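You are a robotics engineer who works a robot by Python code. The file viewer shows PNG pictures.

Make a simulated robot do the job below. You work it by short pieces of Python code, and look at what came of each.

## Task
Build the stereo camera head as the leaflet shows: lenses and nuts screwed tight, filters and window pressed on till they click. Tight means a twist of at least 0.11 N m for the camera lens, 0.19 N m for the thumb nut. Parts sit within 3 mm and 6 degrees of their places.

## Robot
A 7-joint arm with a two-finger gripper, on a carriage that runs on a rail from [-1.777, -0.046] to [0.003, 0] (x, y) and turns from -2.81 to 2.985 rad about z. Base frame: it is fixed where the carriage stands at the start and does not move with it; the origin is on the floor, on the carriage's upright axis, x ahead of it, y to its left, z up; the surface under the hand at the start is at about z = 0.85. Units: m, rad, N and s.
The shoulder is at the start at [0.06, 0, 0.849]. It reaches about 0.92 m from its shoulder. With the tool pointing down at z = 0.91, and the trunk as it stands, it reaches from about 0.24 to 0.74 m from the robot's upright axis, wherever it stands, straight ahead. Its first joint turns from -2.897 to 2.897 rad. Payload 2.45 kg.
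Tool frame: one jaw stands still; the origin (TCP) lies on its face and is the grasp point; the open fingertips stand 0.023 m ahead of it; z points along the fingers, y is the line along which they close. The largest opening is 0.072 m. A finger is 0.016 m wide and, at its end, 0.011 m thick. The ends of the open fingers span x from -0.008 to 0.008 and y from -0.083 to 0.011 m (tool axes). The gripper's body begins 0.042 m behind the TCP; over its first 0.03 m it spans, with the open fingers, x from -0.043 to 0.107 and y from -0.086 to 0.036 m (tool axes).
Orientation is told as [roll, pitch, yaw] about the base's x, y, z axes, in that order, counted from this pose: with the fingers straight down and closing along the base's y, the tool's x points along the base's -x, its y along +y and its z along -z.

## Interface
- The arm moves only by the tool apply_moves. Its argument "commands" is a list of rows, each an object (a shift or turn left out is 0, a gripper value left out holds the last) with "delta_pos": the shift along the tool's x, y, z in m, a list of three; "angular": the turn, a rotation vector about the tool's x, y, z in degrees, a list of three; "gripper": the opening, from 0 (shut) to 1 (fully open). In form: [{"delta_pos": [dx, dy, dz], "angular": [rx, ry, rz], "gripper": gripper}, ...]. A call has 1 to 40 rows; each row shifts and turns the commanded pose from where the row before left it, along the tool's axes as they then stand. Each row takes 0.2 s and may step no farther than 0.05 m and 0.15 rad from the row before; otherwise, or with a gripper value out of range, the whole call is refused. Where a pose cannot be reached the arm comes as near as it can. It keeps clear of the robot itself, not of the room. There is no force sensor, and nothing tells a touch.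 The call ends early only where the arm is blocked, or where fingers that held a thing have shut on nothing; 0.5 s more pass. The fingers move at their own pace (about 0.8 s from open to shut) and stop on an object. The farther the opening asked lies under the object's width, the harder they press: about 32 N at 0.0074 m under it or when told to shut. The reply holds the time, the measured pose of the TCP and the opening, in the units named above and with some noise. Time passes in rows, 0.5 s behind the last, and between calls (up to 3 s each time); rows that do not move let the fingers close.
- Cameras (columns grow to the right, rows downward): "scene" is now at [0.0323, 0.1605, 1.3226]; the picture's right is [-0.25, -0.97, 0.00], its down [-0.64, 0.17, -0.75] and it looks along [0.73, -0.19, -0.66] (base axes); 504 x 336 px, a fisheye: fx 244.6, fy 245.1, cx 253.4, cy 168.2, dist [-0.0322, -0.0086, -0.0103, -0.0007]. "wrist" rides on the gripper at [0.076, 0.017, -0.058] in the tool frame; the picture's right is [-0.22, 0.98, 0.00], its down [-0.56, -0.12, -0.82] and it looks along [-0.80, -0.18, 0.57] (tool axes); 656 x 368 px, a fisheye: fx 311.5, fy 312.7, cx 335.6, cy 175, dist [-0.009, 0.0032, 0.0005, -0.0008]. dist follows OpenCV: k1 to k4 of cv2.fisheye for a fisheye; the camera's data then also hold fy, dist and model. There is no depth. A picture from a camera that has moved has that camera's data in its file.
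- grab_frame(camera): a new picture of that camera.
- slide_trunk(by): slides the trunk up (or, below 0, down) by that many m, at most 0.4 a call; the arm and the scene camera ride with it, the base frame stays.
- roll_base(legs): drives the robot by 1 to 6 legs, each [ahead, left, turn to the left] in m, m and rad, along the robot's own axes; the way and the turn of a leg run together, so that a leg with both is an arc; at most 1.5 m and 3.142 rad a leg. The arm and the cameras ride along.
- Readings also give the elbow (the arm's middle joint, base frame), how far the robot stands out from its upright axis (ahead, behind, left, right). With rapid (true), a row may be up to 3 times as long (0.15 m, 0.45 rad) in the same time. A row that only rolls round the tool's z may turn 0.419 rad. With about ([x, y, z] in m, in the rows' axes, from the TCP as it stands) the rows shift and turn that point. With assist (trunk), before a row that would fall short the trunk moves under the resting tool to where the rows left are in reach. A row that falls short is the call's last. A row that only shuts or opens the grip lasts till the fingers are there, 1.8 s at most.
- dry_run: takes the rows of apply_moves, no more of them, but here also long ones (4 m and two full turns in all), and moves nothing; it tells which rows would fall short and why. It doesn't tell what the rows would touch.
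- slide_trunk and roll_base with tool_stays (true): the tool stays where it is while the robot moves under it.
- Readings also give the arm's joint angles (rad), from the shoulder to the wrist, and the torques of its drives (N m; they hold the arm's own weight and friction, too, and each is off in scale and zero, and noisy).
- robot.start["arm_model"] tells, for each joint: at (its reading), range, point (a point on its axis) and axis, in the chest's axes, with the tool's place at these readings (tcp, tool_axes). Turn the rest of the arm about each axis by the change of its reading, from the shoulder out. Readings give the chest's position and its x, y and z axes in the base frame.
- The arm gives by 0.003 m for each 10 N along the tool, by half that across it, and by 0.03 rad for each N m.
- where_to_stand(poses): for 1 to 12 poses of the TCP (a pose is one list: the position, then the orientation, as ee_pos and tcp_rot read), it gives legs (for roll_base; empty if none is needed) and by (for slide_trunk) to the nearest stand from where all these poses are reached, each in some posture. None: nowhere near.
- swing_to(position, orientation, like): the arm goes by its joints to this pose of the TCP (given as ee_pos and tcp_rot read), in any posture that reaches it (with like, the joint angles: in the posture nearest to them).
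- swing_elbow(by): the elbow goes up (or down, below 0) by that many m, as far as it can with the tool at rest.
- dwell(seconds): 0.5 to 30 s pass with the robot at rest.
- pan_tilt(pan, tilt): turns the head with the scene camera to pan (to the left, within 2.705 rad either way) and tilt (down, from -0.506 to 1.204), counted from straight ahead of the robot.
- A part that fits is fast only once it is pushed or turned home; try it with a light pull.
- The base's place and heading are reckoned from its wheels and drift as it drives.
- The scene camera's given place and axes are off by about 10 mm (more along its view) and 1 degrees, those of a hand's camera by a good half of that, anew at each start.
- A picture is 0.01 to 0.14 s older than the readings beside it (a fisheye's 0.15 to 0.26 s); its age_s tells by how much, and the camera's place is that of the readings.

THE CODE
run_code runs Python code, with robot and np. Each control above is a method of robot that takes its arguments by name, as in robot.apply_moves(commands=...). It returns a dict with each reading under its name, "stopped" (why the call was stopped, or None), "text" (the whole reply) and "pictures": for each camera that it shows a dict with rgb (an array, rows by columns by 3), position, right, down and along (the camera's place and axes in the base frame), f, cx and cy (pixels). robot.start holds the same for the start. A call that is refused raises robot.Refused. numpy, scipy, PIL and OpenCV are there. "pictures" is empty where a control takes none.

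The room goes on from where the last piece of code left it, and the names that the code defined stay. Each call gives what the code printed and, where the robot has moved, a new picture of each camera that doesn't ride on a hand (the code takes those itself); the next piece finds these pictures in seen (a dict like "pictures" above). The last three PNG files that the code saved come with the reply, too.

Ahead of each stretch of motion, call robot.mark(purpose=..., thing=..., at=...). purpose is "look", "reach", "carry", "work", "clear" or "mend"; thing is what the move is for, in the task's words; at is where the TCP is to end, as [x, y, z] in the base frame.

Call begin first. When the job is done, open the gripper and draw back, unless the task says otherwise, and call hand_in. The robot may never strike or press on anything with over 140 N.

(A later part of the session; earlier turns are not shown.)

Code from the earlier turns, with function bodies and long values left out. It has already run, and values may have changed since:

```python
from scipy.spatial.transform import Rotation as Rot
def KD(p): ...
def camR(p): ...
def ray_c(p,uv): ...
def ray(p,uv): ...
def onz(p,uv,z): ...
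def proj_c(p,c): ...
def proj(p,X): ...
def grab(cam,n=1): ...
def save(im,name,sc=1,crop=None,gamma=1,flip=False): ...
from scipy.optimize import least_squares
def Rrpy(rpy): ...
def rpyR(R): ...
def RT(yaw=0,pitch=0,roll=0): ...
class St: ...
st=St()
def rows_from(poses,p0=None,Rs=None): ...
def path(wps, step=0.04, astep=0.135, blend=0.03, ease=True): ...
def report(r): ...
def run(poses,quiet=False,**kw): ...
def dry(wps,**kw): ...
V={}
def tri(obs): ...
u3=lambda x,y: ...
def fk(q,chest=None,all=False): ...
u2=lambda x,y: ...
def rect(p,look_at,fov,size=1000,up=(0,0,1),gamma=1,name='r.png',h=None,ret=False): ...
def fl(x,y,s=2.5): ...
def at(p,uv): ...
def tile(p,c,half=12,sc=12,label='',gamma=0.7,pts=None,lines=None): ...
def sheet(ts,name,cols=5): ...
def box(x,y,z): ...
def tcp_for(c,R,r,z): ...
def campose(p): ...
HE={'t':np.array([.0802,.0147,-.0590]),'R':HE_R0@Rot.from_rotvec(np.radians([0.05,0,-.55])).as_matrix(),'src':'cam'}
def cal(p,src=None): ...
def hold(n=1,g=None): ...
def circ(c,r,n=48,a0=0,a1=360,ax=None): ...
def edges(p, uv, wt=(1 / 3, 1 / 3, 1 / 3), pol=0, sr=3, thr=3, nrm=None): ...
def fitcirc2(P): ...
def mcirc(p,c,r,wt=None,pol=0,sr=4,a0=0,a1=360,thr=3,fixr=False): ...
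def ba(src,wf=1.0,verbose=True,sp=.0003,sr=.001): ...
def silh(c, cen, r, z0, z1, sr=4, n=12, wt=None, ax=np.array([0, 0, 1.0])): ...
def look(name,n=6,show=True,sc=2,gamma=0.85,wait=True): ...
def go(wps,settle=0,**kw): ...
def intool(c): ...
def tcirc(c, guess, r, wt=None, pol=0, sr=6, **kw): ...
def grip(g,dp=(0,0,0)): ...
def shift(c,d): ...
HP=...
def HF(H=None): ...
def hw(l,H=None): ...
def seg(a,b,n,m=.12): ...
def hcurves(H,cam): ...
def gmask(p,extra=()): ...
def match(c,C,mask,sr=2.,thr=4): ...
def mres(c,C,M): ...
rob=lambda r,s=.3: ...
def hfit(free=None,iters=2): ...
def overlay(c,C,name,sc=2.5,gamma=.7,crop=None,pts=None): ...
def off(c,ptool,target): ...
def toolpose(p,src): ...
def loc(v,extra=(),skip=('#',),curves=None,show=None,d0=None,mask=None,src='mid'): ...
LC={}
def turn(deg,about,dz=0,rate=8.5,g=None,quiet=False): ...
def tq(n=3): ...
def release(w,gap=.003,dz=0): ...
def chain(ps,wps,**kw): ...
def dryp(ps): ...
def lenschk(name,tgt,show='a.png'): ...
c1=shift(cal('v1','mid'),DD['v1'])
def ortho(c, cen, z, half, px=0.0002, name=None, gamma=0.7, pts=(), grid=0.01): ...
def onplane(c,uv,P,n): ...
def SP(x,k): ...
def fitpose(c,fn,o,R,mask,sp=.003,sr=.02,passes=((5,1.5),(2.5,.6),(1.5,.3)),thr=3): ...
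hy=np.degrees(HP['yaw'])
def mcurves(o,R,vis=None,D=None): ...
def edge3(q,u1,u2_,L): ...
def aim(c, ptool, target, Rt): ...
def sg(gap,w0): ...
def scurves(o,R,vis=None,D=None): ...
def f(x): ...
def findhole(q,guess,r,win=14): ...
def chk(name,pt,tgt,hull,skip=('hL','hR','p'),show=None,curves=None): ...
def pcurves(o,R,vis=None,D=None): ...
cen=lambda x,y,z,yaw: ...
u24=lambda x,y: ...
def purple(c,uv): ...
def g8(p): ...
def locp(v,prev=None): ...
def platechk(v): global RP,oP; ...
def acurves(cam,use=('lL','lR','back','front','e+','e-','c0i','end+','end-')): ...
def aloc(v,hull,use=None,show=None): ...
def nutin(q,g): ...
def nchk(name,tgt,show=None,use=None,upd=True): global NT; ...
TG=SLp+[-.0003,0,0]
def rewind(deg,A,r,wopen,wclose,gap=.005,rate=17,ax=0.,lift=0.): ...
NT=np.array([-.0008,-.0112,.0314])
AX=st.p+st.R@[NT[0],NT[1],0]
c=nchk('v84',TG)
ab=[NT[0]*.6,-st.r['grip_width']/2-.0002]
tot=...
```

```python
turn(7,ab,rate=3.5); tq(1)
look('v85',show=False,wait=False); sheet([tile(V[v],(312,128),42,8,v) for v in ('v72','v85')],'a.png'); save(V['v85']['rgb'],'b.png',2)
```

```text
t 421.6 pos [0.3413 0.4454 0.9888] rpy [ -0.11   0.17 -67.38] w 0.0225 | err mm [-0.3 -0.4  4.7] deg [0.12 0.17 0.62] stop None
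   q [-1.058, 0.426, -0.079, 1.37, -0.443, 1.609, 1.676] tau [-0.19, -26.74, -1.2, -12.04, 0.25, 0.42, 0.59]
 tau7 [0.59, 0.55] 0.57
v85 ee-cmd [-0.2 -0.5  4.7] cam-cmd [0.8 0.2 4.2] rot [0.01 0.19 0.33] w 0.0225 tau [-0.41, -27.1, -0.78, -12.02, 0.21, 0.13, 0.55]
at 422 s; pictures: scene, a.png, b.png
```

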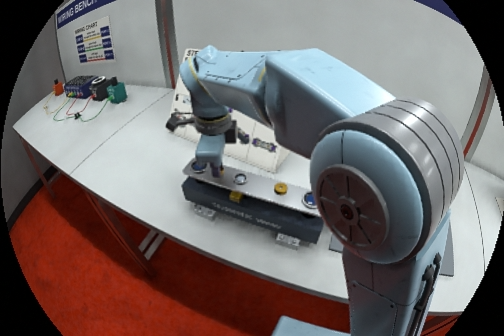

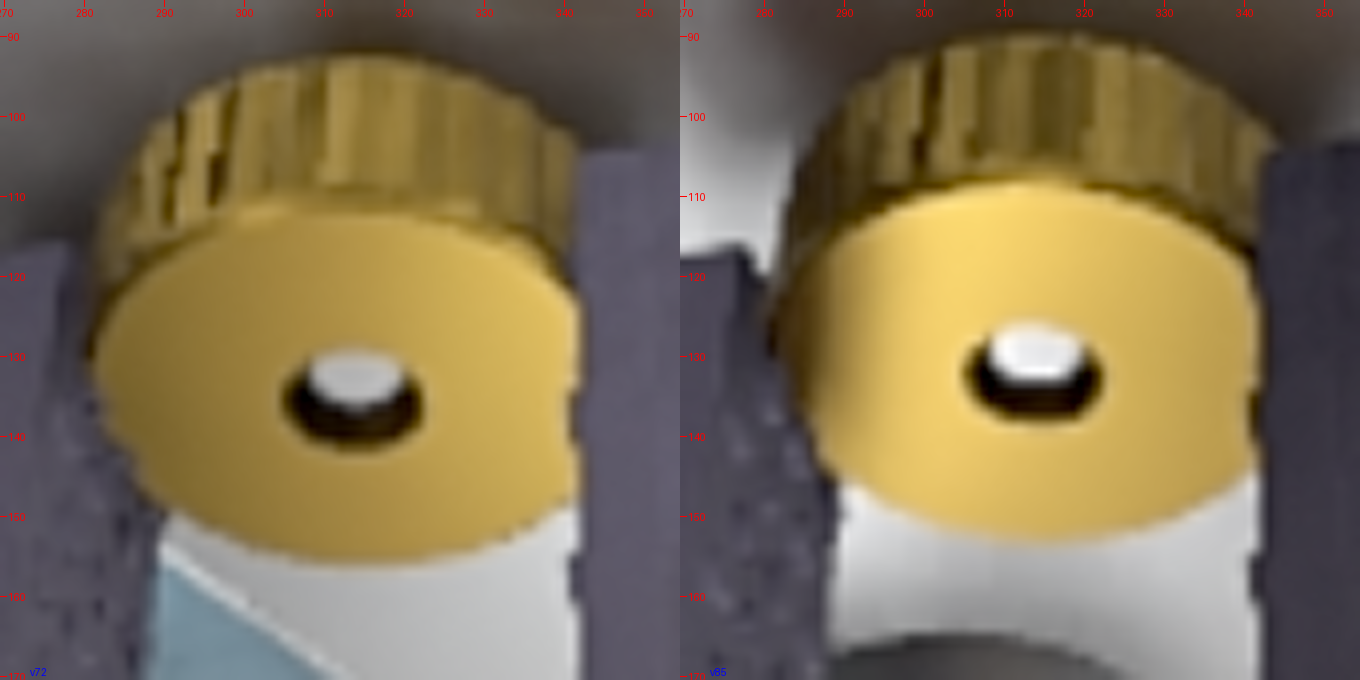

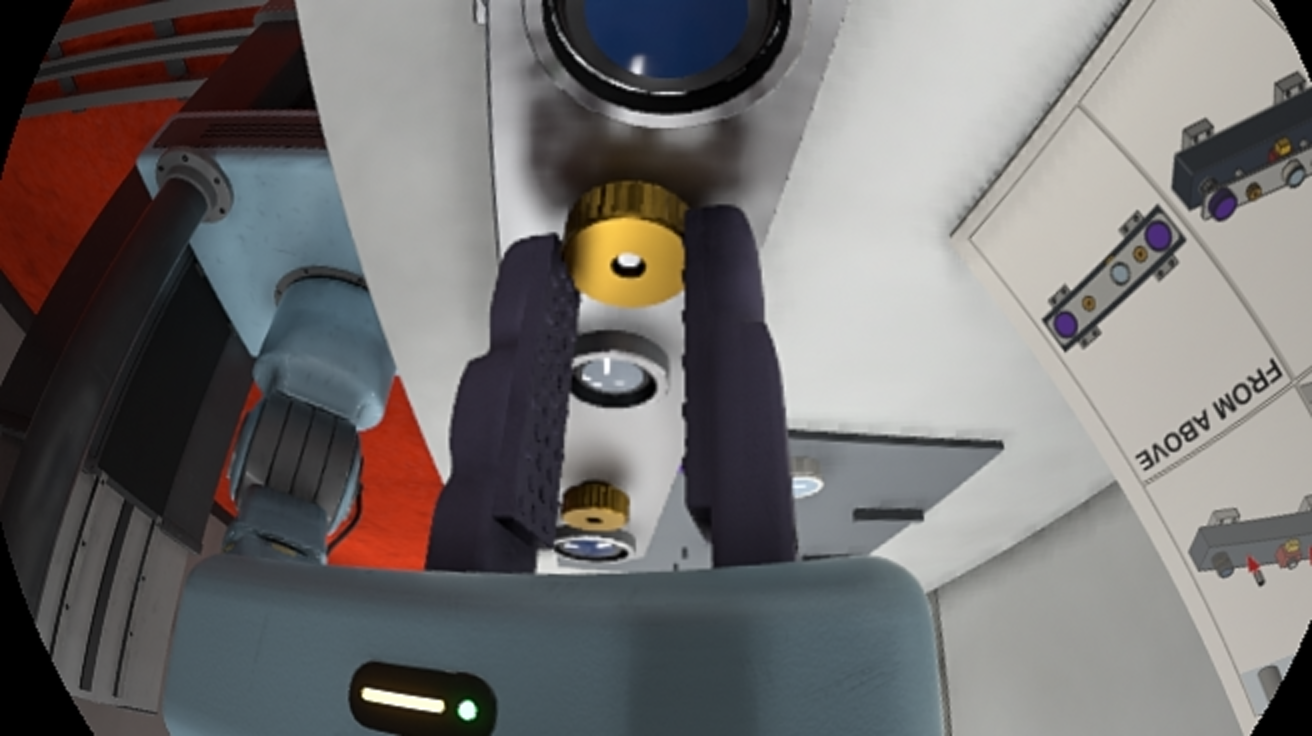

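```python
def capfit(views,o,n,r,h,rin,fixn=False,name='a.png',half=50,sc=5,ch=.0005):
    # cap: top centre o, axis n, outer radius r, height h, inner disc radius rin
    def frame(x): return Rot.from_rotvec([x[3],x[4],0]).as_matrix()
    x=np.r_[o,-n[1],n[0],r,h,rin]; x0=x.copy()
    def cur(x,c): return capc(x[:3],frame(x),c['position'],x[5],x[6],x[7],ch)
    for sr,s_ in ((5,1.5),(3,.8),(1.5,.3)):
        Ms=[match(c,cur(x,c),m,sr) for c,m in views]
        s=least_squares(lambda x:np.concatenate([rob(mres(c,cur(x,c),M),s_) for (c,m),M in zip(views,Ms)]+[(x-x0)[3:5]/(1e-4 if fixn else .1),(x-x0)[5:]/.002]),x,x_scale=1e-3); x=s.x
    print('cap',x[:3],'axis',frame(x)[:,2],'r,h,rin',x[5:]*1e3,[np.median(np.abs(mres(c,cur(x,c),M))).round(2) for (c,m),M in zip(views,Ms)])
    if name: sheet([tile(c,proj(c,x[:3]-frame(x)[:,2]*.005)[0],half,sc,pts=proj(c,np.concatenate(list(cur(x,c).values())))[::2]) for c,m in views],name,3)
    return x[:3],frame(x),x[5:]
def capc(o,R,cam,r,h,rin,ch=.0005):
    v=(cam-o)@R; a=np.degrees(np.arctan2(v[1],v[0])); hw_=np.degrees(np.arccos(min(r/np.hypot(v[0],v[1]),.99))); z=R[:,2]
    C={'in':circ(o,rin,48,ax=R),'far':circ(o-z*ch*.3,r-ch*.3,24,a+hw_+15,a+345-hw_,ax=R),'bot':circ(o-z*h,r,24,a-hw_+8,a+hw_-8,ax=R)}
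    for k,sg in (('s+',1),('s-',-1)):
        b=np.radians(a+sg*hw_); C[k]=o+r*(np.cos(b)*R[:,0]+np.sin(b)*R[:,1])-np.linspace(.002,h-.002,6)[:,None]*z
    return C
vw=lambda *vs:[((LC[v] if v in('v22','v24','v25','v26') else cal(v,'mid')),gmask(V[v])) for v in vs]
WN=capfit(vw('v25','v26','v44'),[.4864,.132,.8735],[0,0,1],.018,.015,.015,True,'a.png',40)
FB0=tri([(LC['v22'],u2(1225,152)),(cal('v73','mid'),u2(876,369))]); print(FB0)
FB=capfit(vw('v22','v73','v27'),FB0,[0,0,1],.0245,.015,.0215,True,'b.png',45)
FA0=tri([(cal('v62','mid'),u2(945,260)),(c1,u2(958,29))]); print(FA0)
FA=capfit(vw('v62','v20','v26')+[(c1,gmask(c1))],FA0,[0,.22,1],.0245,.015,.0215,False,'c.png',55,4)
```

```text
cap [0.4863 0.1323 0.8734] axis [-0.  0.  1.] r,h,rin [19.1045 15.1376 18.9494] [np.float64(0.18), np.float64(0.32), np.float64(1.67)]
[0.2672 0.0092 0.8641]
cap [0.2672 0.0081 0.8659] axis [ 0. -0.  1.] r,h,rin [24.8041 15.0605 24.7114] [np.float64(0.27), np.float64(0.15), np.float64(0.26)]
[0.3858 0.1789 0.8727]
cap [0.3841 0.1801 0.8735] axis [0.0103 0.3263 0.9452] r,h,rin [24.4707 15.2842 24.2716] [np.float64(0.27), np.float64(0.54), np.float64(0.92), np.float64(0.55)]
at 422 s; pictures: a.png, b.png, c.png
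```

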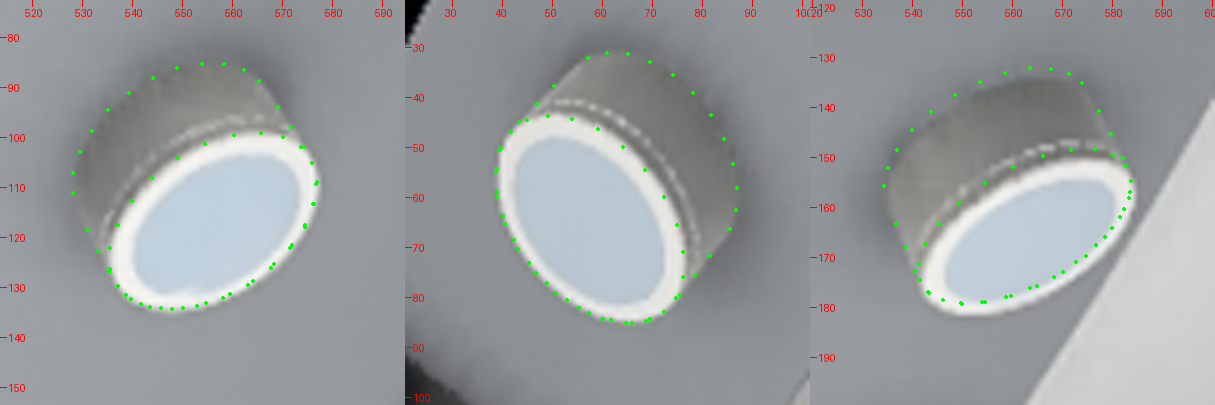

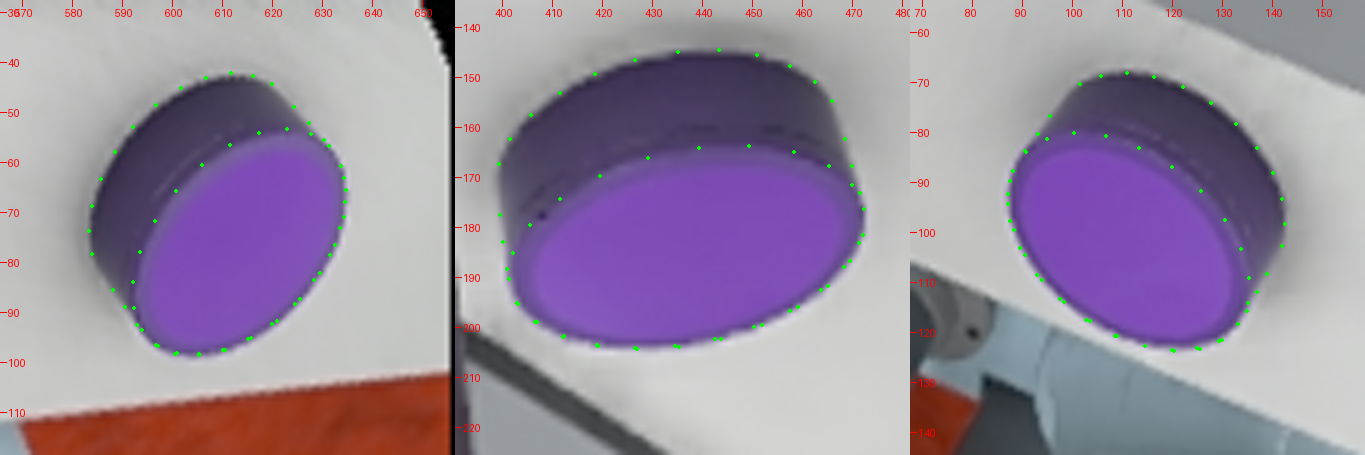

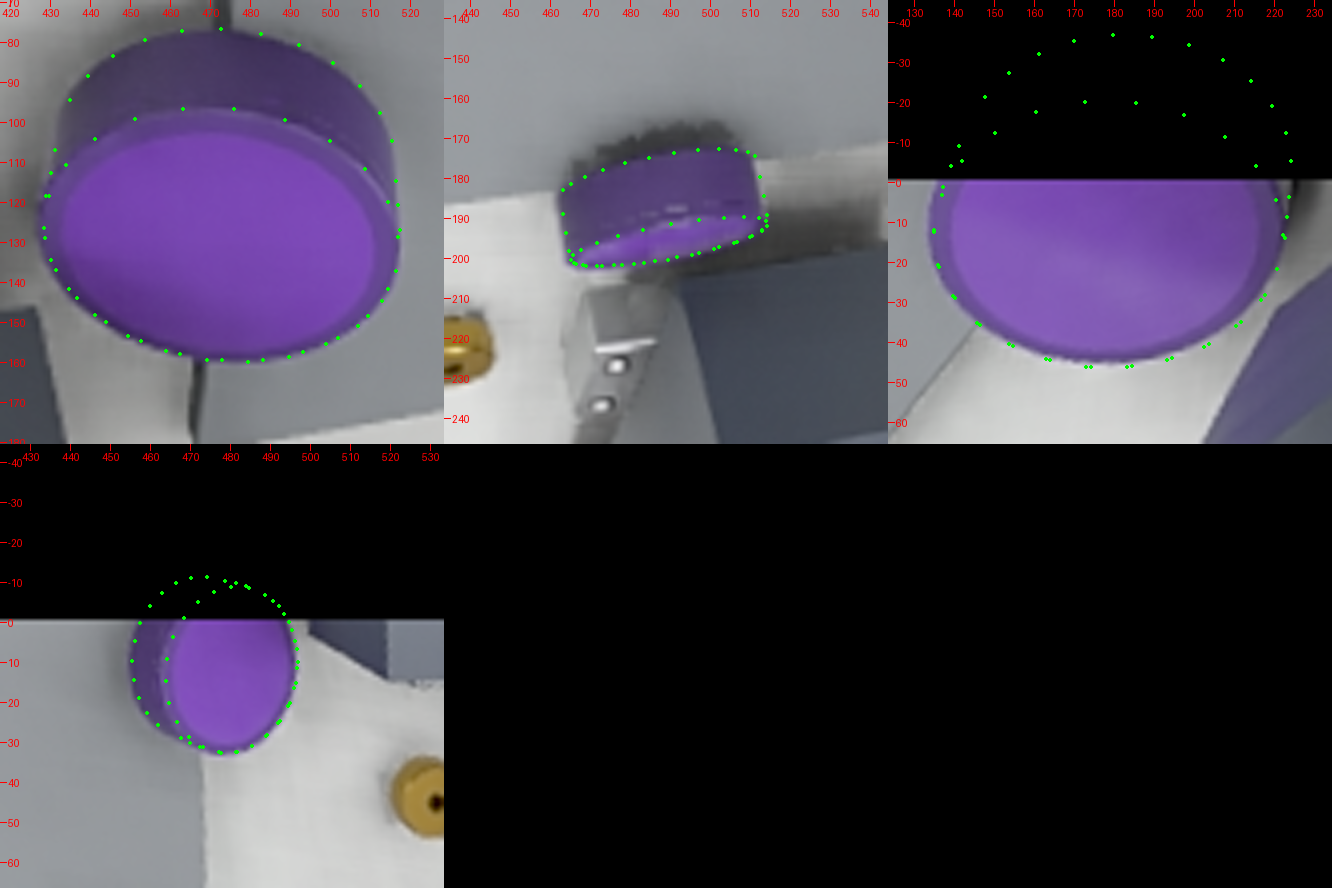

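```python
st.p[2]+=.0035; st.p[0]+=.0004
Wp=WN[0]; Rg=RT(0)
ps=release(.036,.005,.0015); p1=ps[-1][0]
ps=chain(ps,[(p1+[0,0,.028],None),(tcp_for(Wp,Rg,.023,1.0)+[-.035,.09,0],RT(-12),.05/.072),(tcp_for(Wp,Rg,.023,.92),Rg)],step=.045,blend=.025,astep=.147)
dryp(ps)
robot.mark(purpose='clear',thing='thumb nut',at=list(p1+[0,0,.03])); run(ps[:2])
robot.mark(purpose='reach',thing='window',at=list(tcp_for(Wp,Rg,.019,.886))); run(ps[2:])
look('v86',show=False); c=cal('v86','mid')
cc,rr,E,e=mcirc(c,Wp,.0152,(-1,0,1),-1,sr=6,thr=2); print(cc,rr,e,(cc-c['e'])@c['T'])
overlay(c,capc(cc,np.eye(3),c['position'],.019,.015,rr),'a.png',8,crop=(230,30,380,160),pts=E,gamma=1)
```

```text
14 every row is in reach
t 422.9 pos [0.3472 0.448  0.9896] rpy [ -0.17   0.17 -68.18] w 0.0366 | err mm [0.6 0.4 0.5] deg [ 0.1   0.22 -0.18] stop None
   q [-1.054, 0.438, -0.082, 1.346, -0.447, 1.625, 1.676] tau [0.23, -27.42, -0.7, -12.16, 0.13, 0.14, 0.13]
t 425.8 pos [0.4839 0.1539 0.9203] rpy [-0.11  0.17 -0.4 ] w 0.0494 | err mm [-2.4 -1.4  0.3] deg [-0.11  0.17 -0.4 ] stop None
   q [-0.391, 0.286, -0.051, 1.799, -0.33, 1.246, -0.003] tau [-0.85, -22.73, -0.31, -11.69, -0.22, 0.14, 0.15]
v86 ee-cmd [-2.4 -1.3  0.5] cam-cmd [-3.3 -0.1 -0.1] rot [-0.21  0.09 -0.49] w 0.0494 tau [-0.19, -22.28, -0.2, -11.73, -0.15, 0.09, 0.17]
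[0.486  0.1322 0.8734] 0.015432291478229665 0.0583423450472402 [-0.0029 -0.0223  0.0469]
at 426 s; pictures: scene, a.png
```

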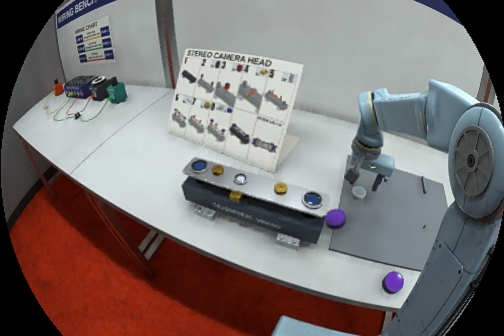

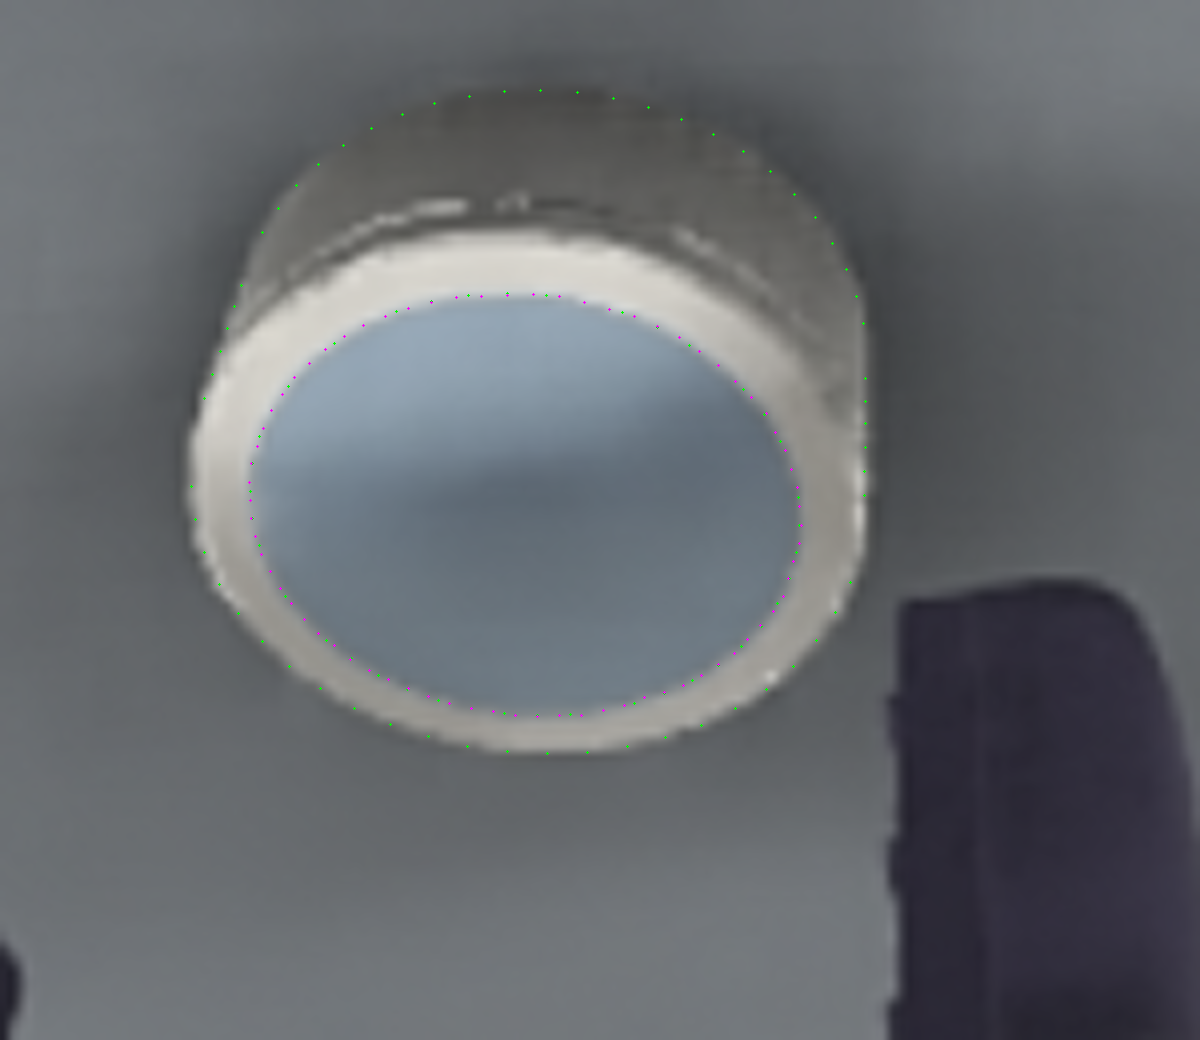

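```python
RW=.01543
pn,Rn=aim(c,[0,-.0218,.0135],cc,RT(0))
go([(pn,Rn)],step=.02)
look('v87',show=False); t,E,e=tcirc(V['v87'],[0,-.0218,.0135],RW,(-1,0,1),-1,7,thr=2); print(t,e)
assert abs(t[0])<.003 and abs(t[1]+.0218)<.0025 and abs(t[2]-.0135)<.003 and e<.15
grip(0.0,(t[0]*.8,t[1]+.019,(t[2]-.0135)*.6))
st.p=st.p+[-.0015,-.0005,0]; st.R=Rot.from_rotvec(np.radians([-.05,.05,-.3])).as_matrix()@st.R
CT=np.array([0,-.0183,.0285]); R1=RT(hy); CW=hw([0,HP['pv'],.0425]); tg=CW-R1@CT
wps=[(st.p+[0,0,.07],None),(tg+[.04,-.08,.028],R1),(tg+[0,0,.026],R1),(tg+[0,0,.012],R1)]
robot.mark(purpose='carry',thing='window',at=list(tg-[0,0,.007]))
go(wps,step=.045,blend=.03)
look('v88',show=False)
winhull=np.r_[circ([0,-.0183,.03],.021),circ([0,-.0183,.012],.021)]
c=aloc('v88',[winhull],('lL','lR','front','e+','e-','end+','end-'),'b.png'); q=intool(c)
t,E,e=tcirc(c,[0,-.0183,.0135],RW,(-1,0,1),-1,7,thr=2); print(t,e)
ZT=np.diag([1.,-1,-1])
o,R=fitpose(q,lambda o,R:capc(o,R,HE['t'],.019,.015,RW),t,ZT,gmask(q),passes=((2,.6),(1.5,.3))); print(o)
C=capc(c['e']+c['T']@o,c['T']@R,c['position'],.019,.015,RW); C['col']=circ(CW,.0147); C['colb']=circ(CW-[0,0,.0075],.015,20,110,250)
overlay(c,C,'a.png',7,crop=(230,35,380,185)); d=off(c,o-R[:,2]*.015,CW)
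```

```text
t 427.5 pos [0.4881 0.1529 0.8874] rpy [0.23 0.06 0.17] w 0.0494 | err mm [-0.8 -1.8  0.7] deg [ 0.02  0.15 -0.32] stop None
   q [-0.379, 0.325, -0.045, 1.85, -0.284, 1.133, 0.012] tau [-0.83, -22.16, -0.23, -10.99, -0.11, 0.08, 0.15]
v87 ee-cmd [-0.7 -1.7  0.5] cam-cmd [-1.2 -0.1  1.2] rot [-0.01  0.15 -0.33] w 0.0494 tau [-0.32, -23.03, -0.14, -10.87, -0.08, 0.08, 0.12]
[ 0.0014 -0.0208  0.0134] 0.05575725806730193
t 428.8 pos [0.4863 0.1518 0.8873] rpy [0.34 0.06 0.17] w 0.0369 | err mm [-1.4 -1.1  0.5] deg [ 0.13  0.15 -0.32] stop None
   q [-0.377, 0.323, -0.047, 1.857, -0.283, 1.127, 0.01] tau [-0.07, -22.94, -0.15, -10.92, -0.1, 0.13, 0.1]
t 431.4 pos [0.3317 0.4065 1.0026] rpy [ 0.   -0.11  1.38] w 0.0369 | err mm [-0.9  0.3 -0. ] deg [ 0.   -0.11  0.07] stop None
   q [-0.855, 0.323, 0.173, 1.489, -0.531, 1.59, 0.538] tau [0.16, -24.35, 0.68, -11.7, 0.04, 0.06, 0.0]
v88 ee-cmd [-0.6 -0.   0.2] cam-cmd [-0.3 -0.8  0.4] rot [-0.06 -0.1   0.11] w 0.0369 tau [-0.19, -24.18, 0.56, -11.88, -0.05, 0.19, 0.06]
 loc: corr [-1.09 -0.54 -0.49] [-0.04 -0.09  0.16] n 117 177 med 0.26 sd [0.05 0.13 0.07] | true-cmd [-1.56 -0.98 -0.19]
[ 0.0003 -0.0183  0.013 ] 0.05768596949877469
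 fit: d [ 0.59  0.29 -0.44] [-0.05  0.63  0.18] n 51 72 med 0.27 sd [0.11 0.06 0.12] [0.21 0.16 1.13]
[ 0.0009 -0.018   0.0126]
 offset mm [-2.46 -0.77 12.78] tilt [ 0.18 -0.1 ]
at 432 s; pictures: scene, b.png, a.png
```

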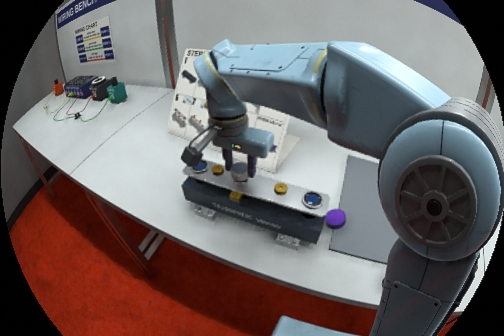

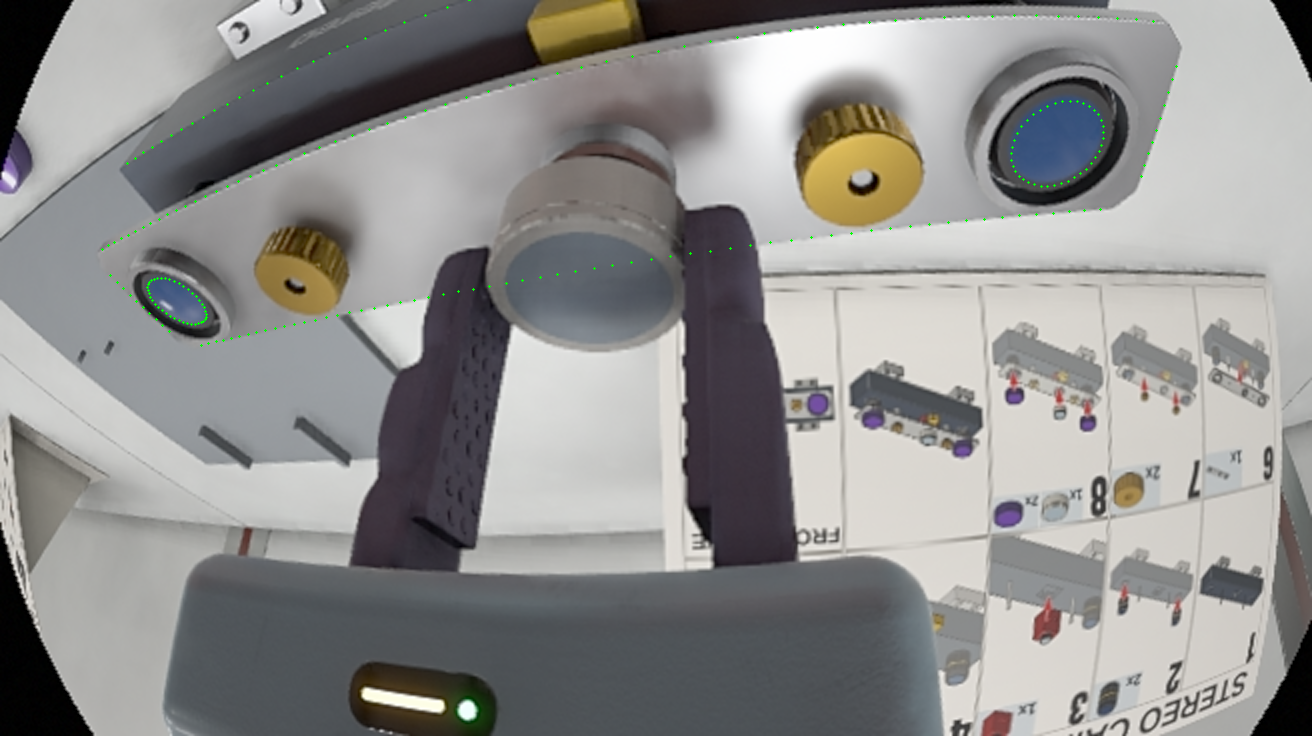

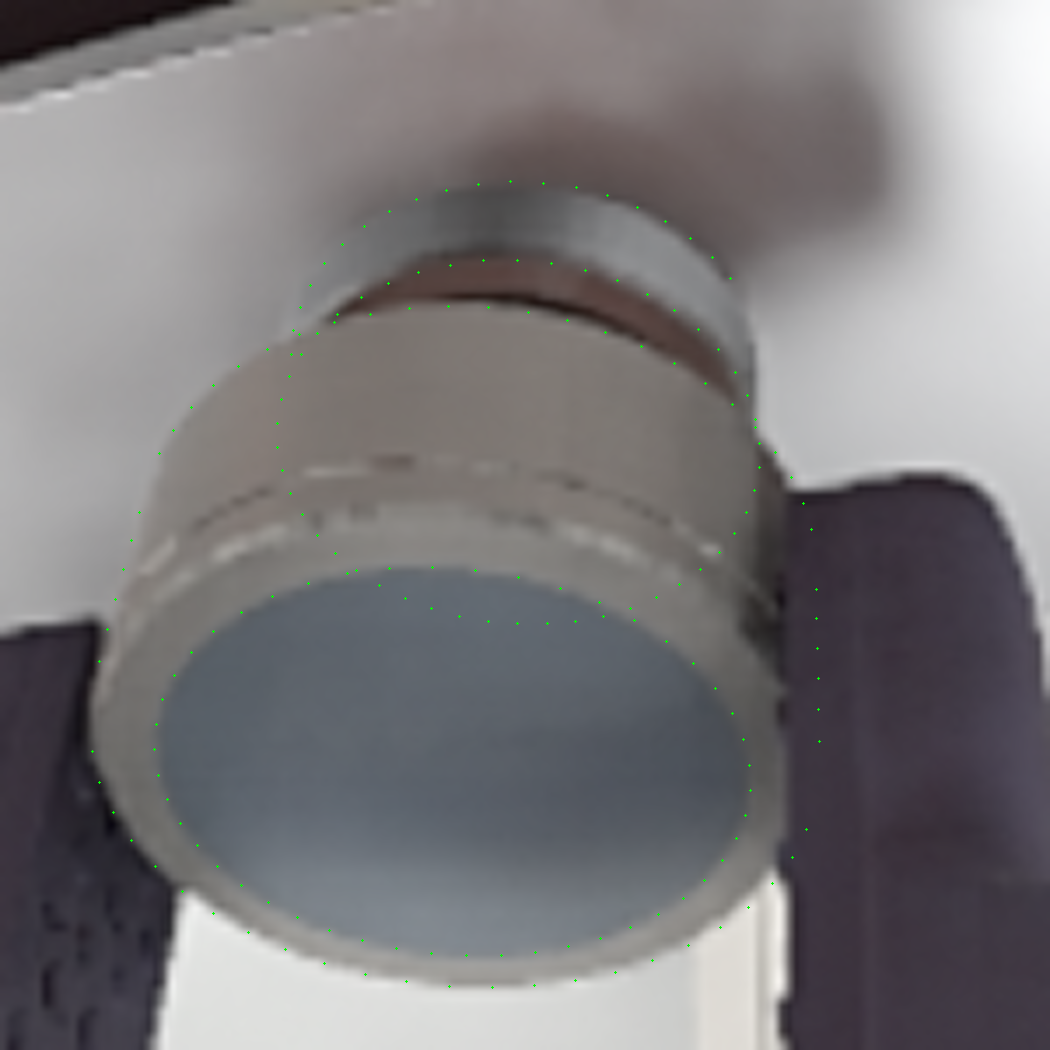

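```python
CT=np.array([.0003,-.0183,.028]); CW=hw([0,HP['pv']+.0002,.0425]); USE=('lL','lR','front','back','e+','e-','end+','end-')
def wchk(name,show=None):
    look(name,show=False); c=aloc(name,[winhull],USE,show); t,E,e=tcirc(c,st.wt,RW,(-1,0,1),-1,7,thr=2); st.wt=t; print(' top in tool',t*1e3,round(e,2)); st.d=off(c,t+[0,0,.015],CW); st.E=E; return c
st.wt=t; d=off(c,CT,CW)
go([(st.p-d*[.75,.75,1]+[0,0,.0018],None)],step=.006)
c=wchk('v89')
```

```text
offset mm [-1.68 -1.23 12.34] tilt [ 0.18 -0.1 ]
t 433.0 pos [0.3332 0.4071 0.9917] rpy [ 0.   -0.11  1.38] w 0.0369 | err mm [-0.7 -0.1 -0.4] deg [ 0.   -0.11  0.07] stop None
   q [-0.853, 0.332, 0.173, 1.508, -0.517, 1.553, 0.55] tau [0.19, -23.91, 0.53, -11.45, 0.06, 0.13, 0.07]
v89 ee-cmd [-0.7 -0.2 -0.4] cam-cmd [-1.   0.3 -0.4] rot [-0.06 -0.1   0.07] w 0.0369 tau [-0.3, -24.73, 0.49, -11.99, -0.07, 0.16, 0.12]
 loc: corr [ 0.   -0.52 -0.18] [-0.04 -0.09  0.21] n 124 187 med 0.26 sd [0.05 0.12 0.06] | true-cmd [-0.83 -0.43 -0.58]
 top in tool [  0.3269 -18.3296  12.9967] 0.06
 offset mm [0.29 0.21 1.42] tilt [ 0.19 -0.1 ]
at 434 s; pictures: scene
```

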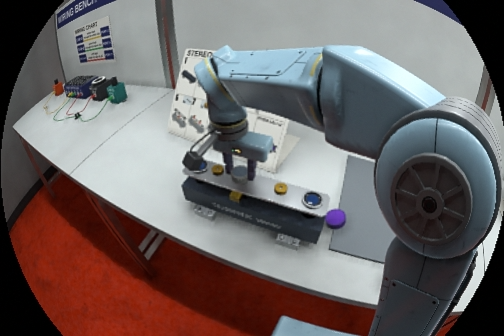

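```python
robot.mark(purpose='work',thing='window',at=list(st.p+[0,0,-.009]))
go([(st.p+[-.0001,-.0001,-.0108],None)],step=.003)
c=wchk('v90')
```

```text
t 434.9 pos [0.3329 0.4065 0.984 ] rpy [-0.23 -0.23  1.49] w 0.0369 | err mm [-0.9 -0.6  2.7] deg [-0.22 -0.23  0.19] stop None
   q [-0.855, 0.335, 0.171, 1.525, -0.511, 1.531, 0.562] tau [1.02, -16.0, 0.02, -8.39, -0.13, -0.1, 0.05]
v90 ee-cmd [-0.8 -0.5  2.7] cam-cmd [-0.4 -1.2  5.1] rot [-0.26 -0.22  0.12] w 0.0369 tau [0.85, -17.26, 0.13, -8.48, -0.16, -0.12, 0.03]
 loc: corr [-0.21  0.45 -0.54] [-0.01 -0.08  0.11] n 106 179 med 0.29 sd [0.05 0.13 0.07] | true-cmd [-0.79 -0.36  3.36]
 top in tool [  0.4568 -18.2825  12.8847] 0.06
 offset mm [ 0.13  0.15 -5.28] tilt [ 0.3  -0.26]
at 435 s; pictures: scene
```

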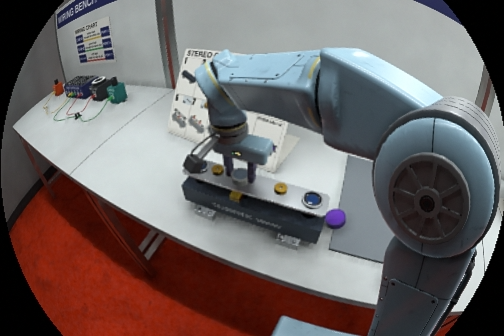

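```python
go([(st.p+[0,0,-.005],None)],step=.002)
c=wchk('v91','a.png')
```

```text
t 436.5 pos [0.3327 0.405  0.9835] rpy [-0.11 -0.23  1.38] w 0.0369 | err mm [-1.1 -2.1  7.2] deg [-0.11 -0.23  0.07] stop None
   q [-0.855, 0.337, 0.173, 1.529, -0.51, 1.525, 0.565] tau [0.16, -12.25, -0.42, -5.38, -0.26, -0.14, 0.07]
v91 ee-cmd [-1.1 -2.1  7.2] cam-cmd [-0.4 -1.1  8.1] rot [-0.16 -0.21  0.07] w 0.0369 tau [0.81, -12.58, 0.02, -5.44, -0.18, -0.17, 0.04]
 loc: corr [-0.55  0.59 -0.09] [ 0.   -0.09  0.13] n 113 183 med 0.28 sd [0.05 0.12 0.06] | true-cmd [-1.28 -1.01  7.59]
 top in tool [  0.0984 -18.4429  13.1217] 0.05
 offset mm [-0.01 -0.6  -6.33] tilt [ 0.29 -0.15]
at 437 s; pictures: scene, a.png
```

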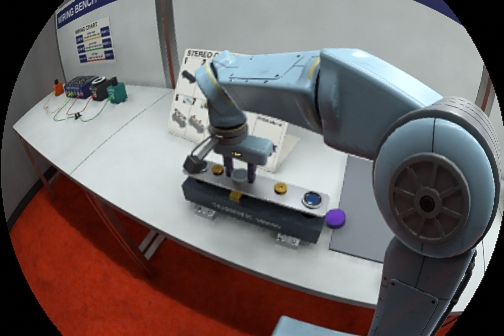

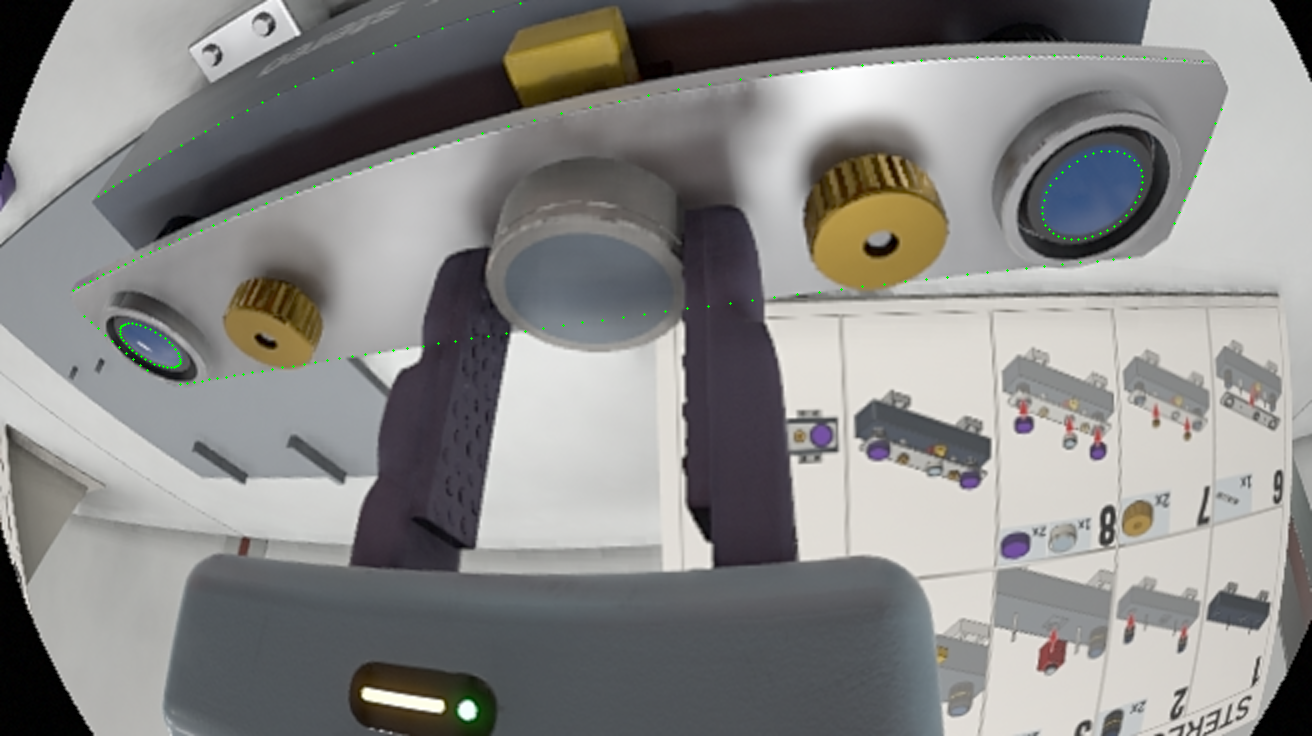

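```python
robot.mark(purpose="work",thing="window",at=[0.3327,0.406,0.9865])
go([(st.p+[-0.0005,-0.0005,0.0100],None,None)],step=0.005,ease=False)
c=wchk('v92',show='v92.png')
print(c['e'],st.p)
```

```text
t 437.8 pos [0.3328 0.4049 0.9836] rpy [ 0.   -0.06  1.32] w 0.0369 | err mm [-0.5 -1.7 -2.7] deg [ 0.   -0.06  0.02] stop None
   q [-0.853, 0.333, 0.173, 1.531, -0.506, 1.525, 0.564] tau [1.0, -28.35, 0.86, -13.64, -0.08, 0.01, 0.02]
v92 ee-cmd [-0.5 -1.7 -2.7] cam-cmd [ 0.1 -0.7 -1.8] rot [-0.03 -0.08  0.05] w 0.0369 tau [0.03, -28.66, 0.84, -14.78, -0.04, -0.12, 0.02]
 loc: corr [-0.6   0.61 -0.06] [-0.   -0.12  0.17] n 115 189 med 0.29 sd [0.05 0.12 0.06] | true-cmd [-0.77 -0.56 -2.31]
 top in tool [  0.0072 -18.4563  13.1844] 0.05
 offset mm [ 0.06 -0.61 -6.32] tilt [ 0.2  -0.03]
[0.3325 0.406  0.984 ] [0.3333 0.4066 0.9863]
at 438 s; pictures: scene, v92.png
```

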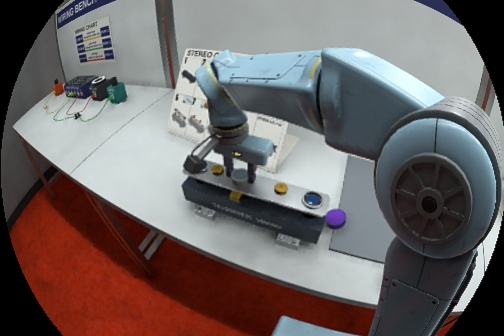

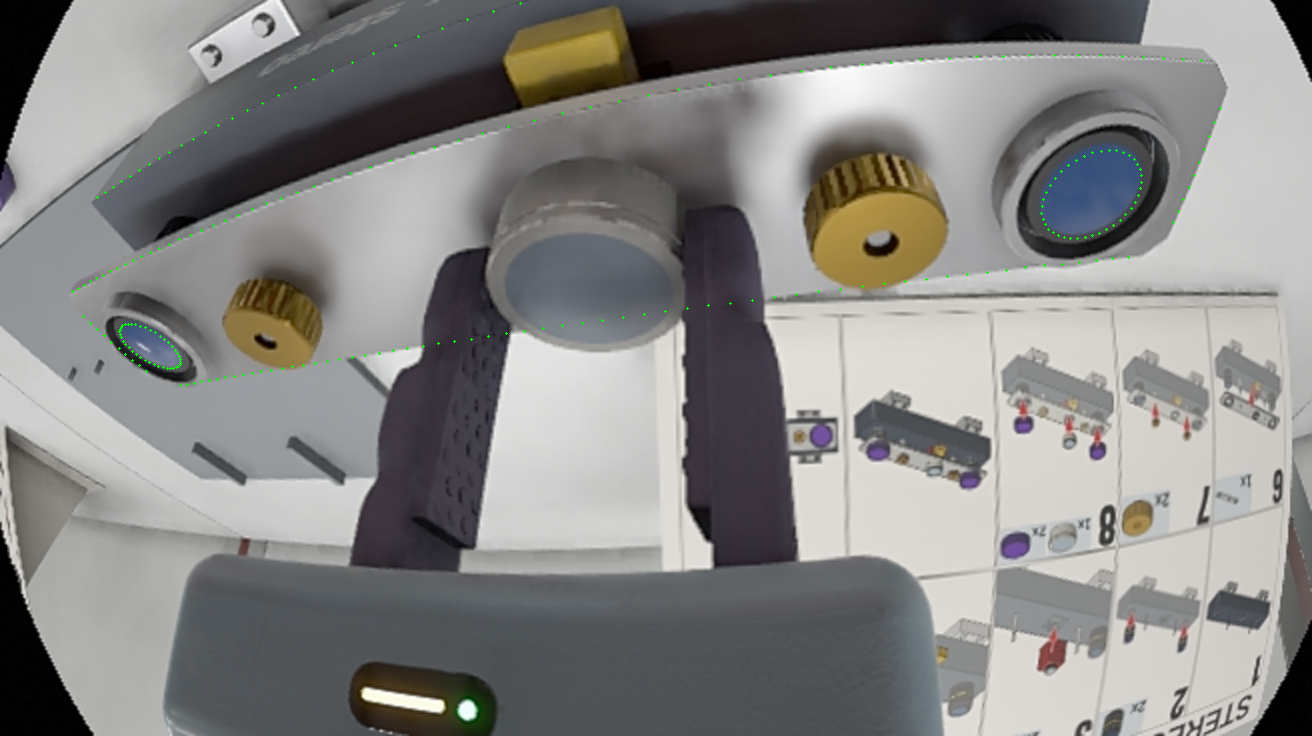

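```python
print(FA); print(FB); print(HP); print(USE)
fa=np.array([0.384,0.180,0.8735])
L=[]
for k,v in V.items():
    try:
        c=cal(k,'mid'); u=proj(c,fa)[0]; d=np.linalg.norm(c['position']-fa)
        if 20<u[0]<636 and 10<u[1]<300 and d<0.3: L.append((k,u.round(0),round(d,3)))
    except Exception as e: pass
print(L)
```

```text
(array([0.3841, 0.1801, 0.8735]), array([[ 0.9999, -0.0017,  0.0103],
       [-0.0017,  0.9453,  0.3263],
       [-0.0103, -0.3263,  0.9452]]), array([0.0245, 0.0153, 0.0243]))
(array([0.2672, 0.0081, 0.8659]), array([[ 1.,  0.,  0.],
       [ 0.,  1., -0.],
       [-0.,  0.,  1.]]), array([0.0248, 0.0151, 0.0247]))
{'ox': np.float64(0.33359773212873756), 'oy': np.float64(0.36281656510116456), 'oz': np.float64(0.9196175657379685), 'yaw': np.float64(0.022729500691782607), 'a': np.float64(0.03738552354898396), 'b': np.float64(0.1601407319120993), 'h': np.float64(0.12521179431621762), 'hr': np.float64(0.013061859063566631), 'pv': np.float64(0.025133109836794138), 'pu': np.float64(-1.0628028769773423e-05), 'pa': np.float64(0.015359803257975138), 'pb': np.float64(0.018437765475143173), 'nd': np.float64(0.005035461509632862), 'nb': 0.0044, 's1': np.float64(0.07818352133732351), 's2': np.float64(-0.05988987156979561), 'sr': np.float64(0.0027112883054470197)}
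('lL', 'lR', 'front', 'back', 'e+', 'e-', 'end+', 'end-')
[('v21', array([502., 247.]), np.float64(0.284)), ('v25', array([422.,  98.]), np.float64(0.198)), ('v26', array([178.,  14.]), np.float64(0.179)), ('v52', array([202.,  94.]), np.float64(0.274)), ('v53', array([201.,  92.]), np.float64(0.274)), ('v54', array([197.,  97.]), np.float64(0.271)), ('v55', array([182., 135.]), np.float64(0.242)), ('v62', array([473., 132.]), np.float64(0.17)), ('v63', array([499., 189.]), np.float64(0.141)), ('v69', array([200., 117.]), np.float64(0.266)), ('v70', array([470., 107.]), np.float64(0.253)), ('v71', array([468., 109.]), np.float64(0.254)), ('v72', array([472., 108.]), np.float64(0.253))]
at 438 s; pictures: none, as the robot has not moved
```

```python
ts=[]
for k in ['v25','v62','v63','v70']:
    c=LC.get(k) or cal(k,'mid'); C=capc(FA[0],FA[1],c['position'],.0247,.015,.0215)
    ts.append(tile(c,proj(c,FA[0])[0],80,3,k,pts=proj(c,np.concatenate(list(C.values())))[::3]))
S=grab('scene',6); ts.append(tile(S,proj(S,FA[0])[0],26,9,'scene'))
sheet(ts,'a.png',3)
save(V['v63']['rgb'],'b.png',2,gamma=.8)
```

```text
at 438 s; pictures: a.png, b.png
```

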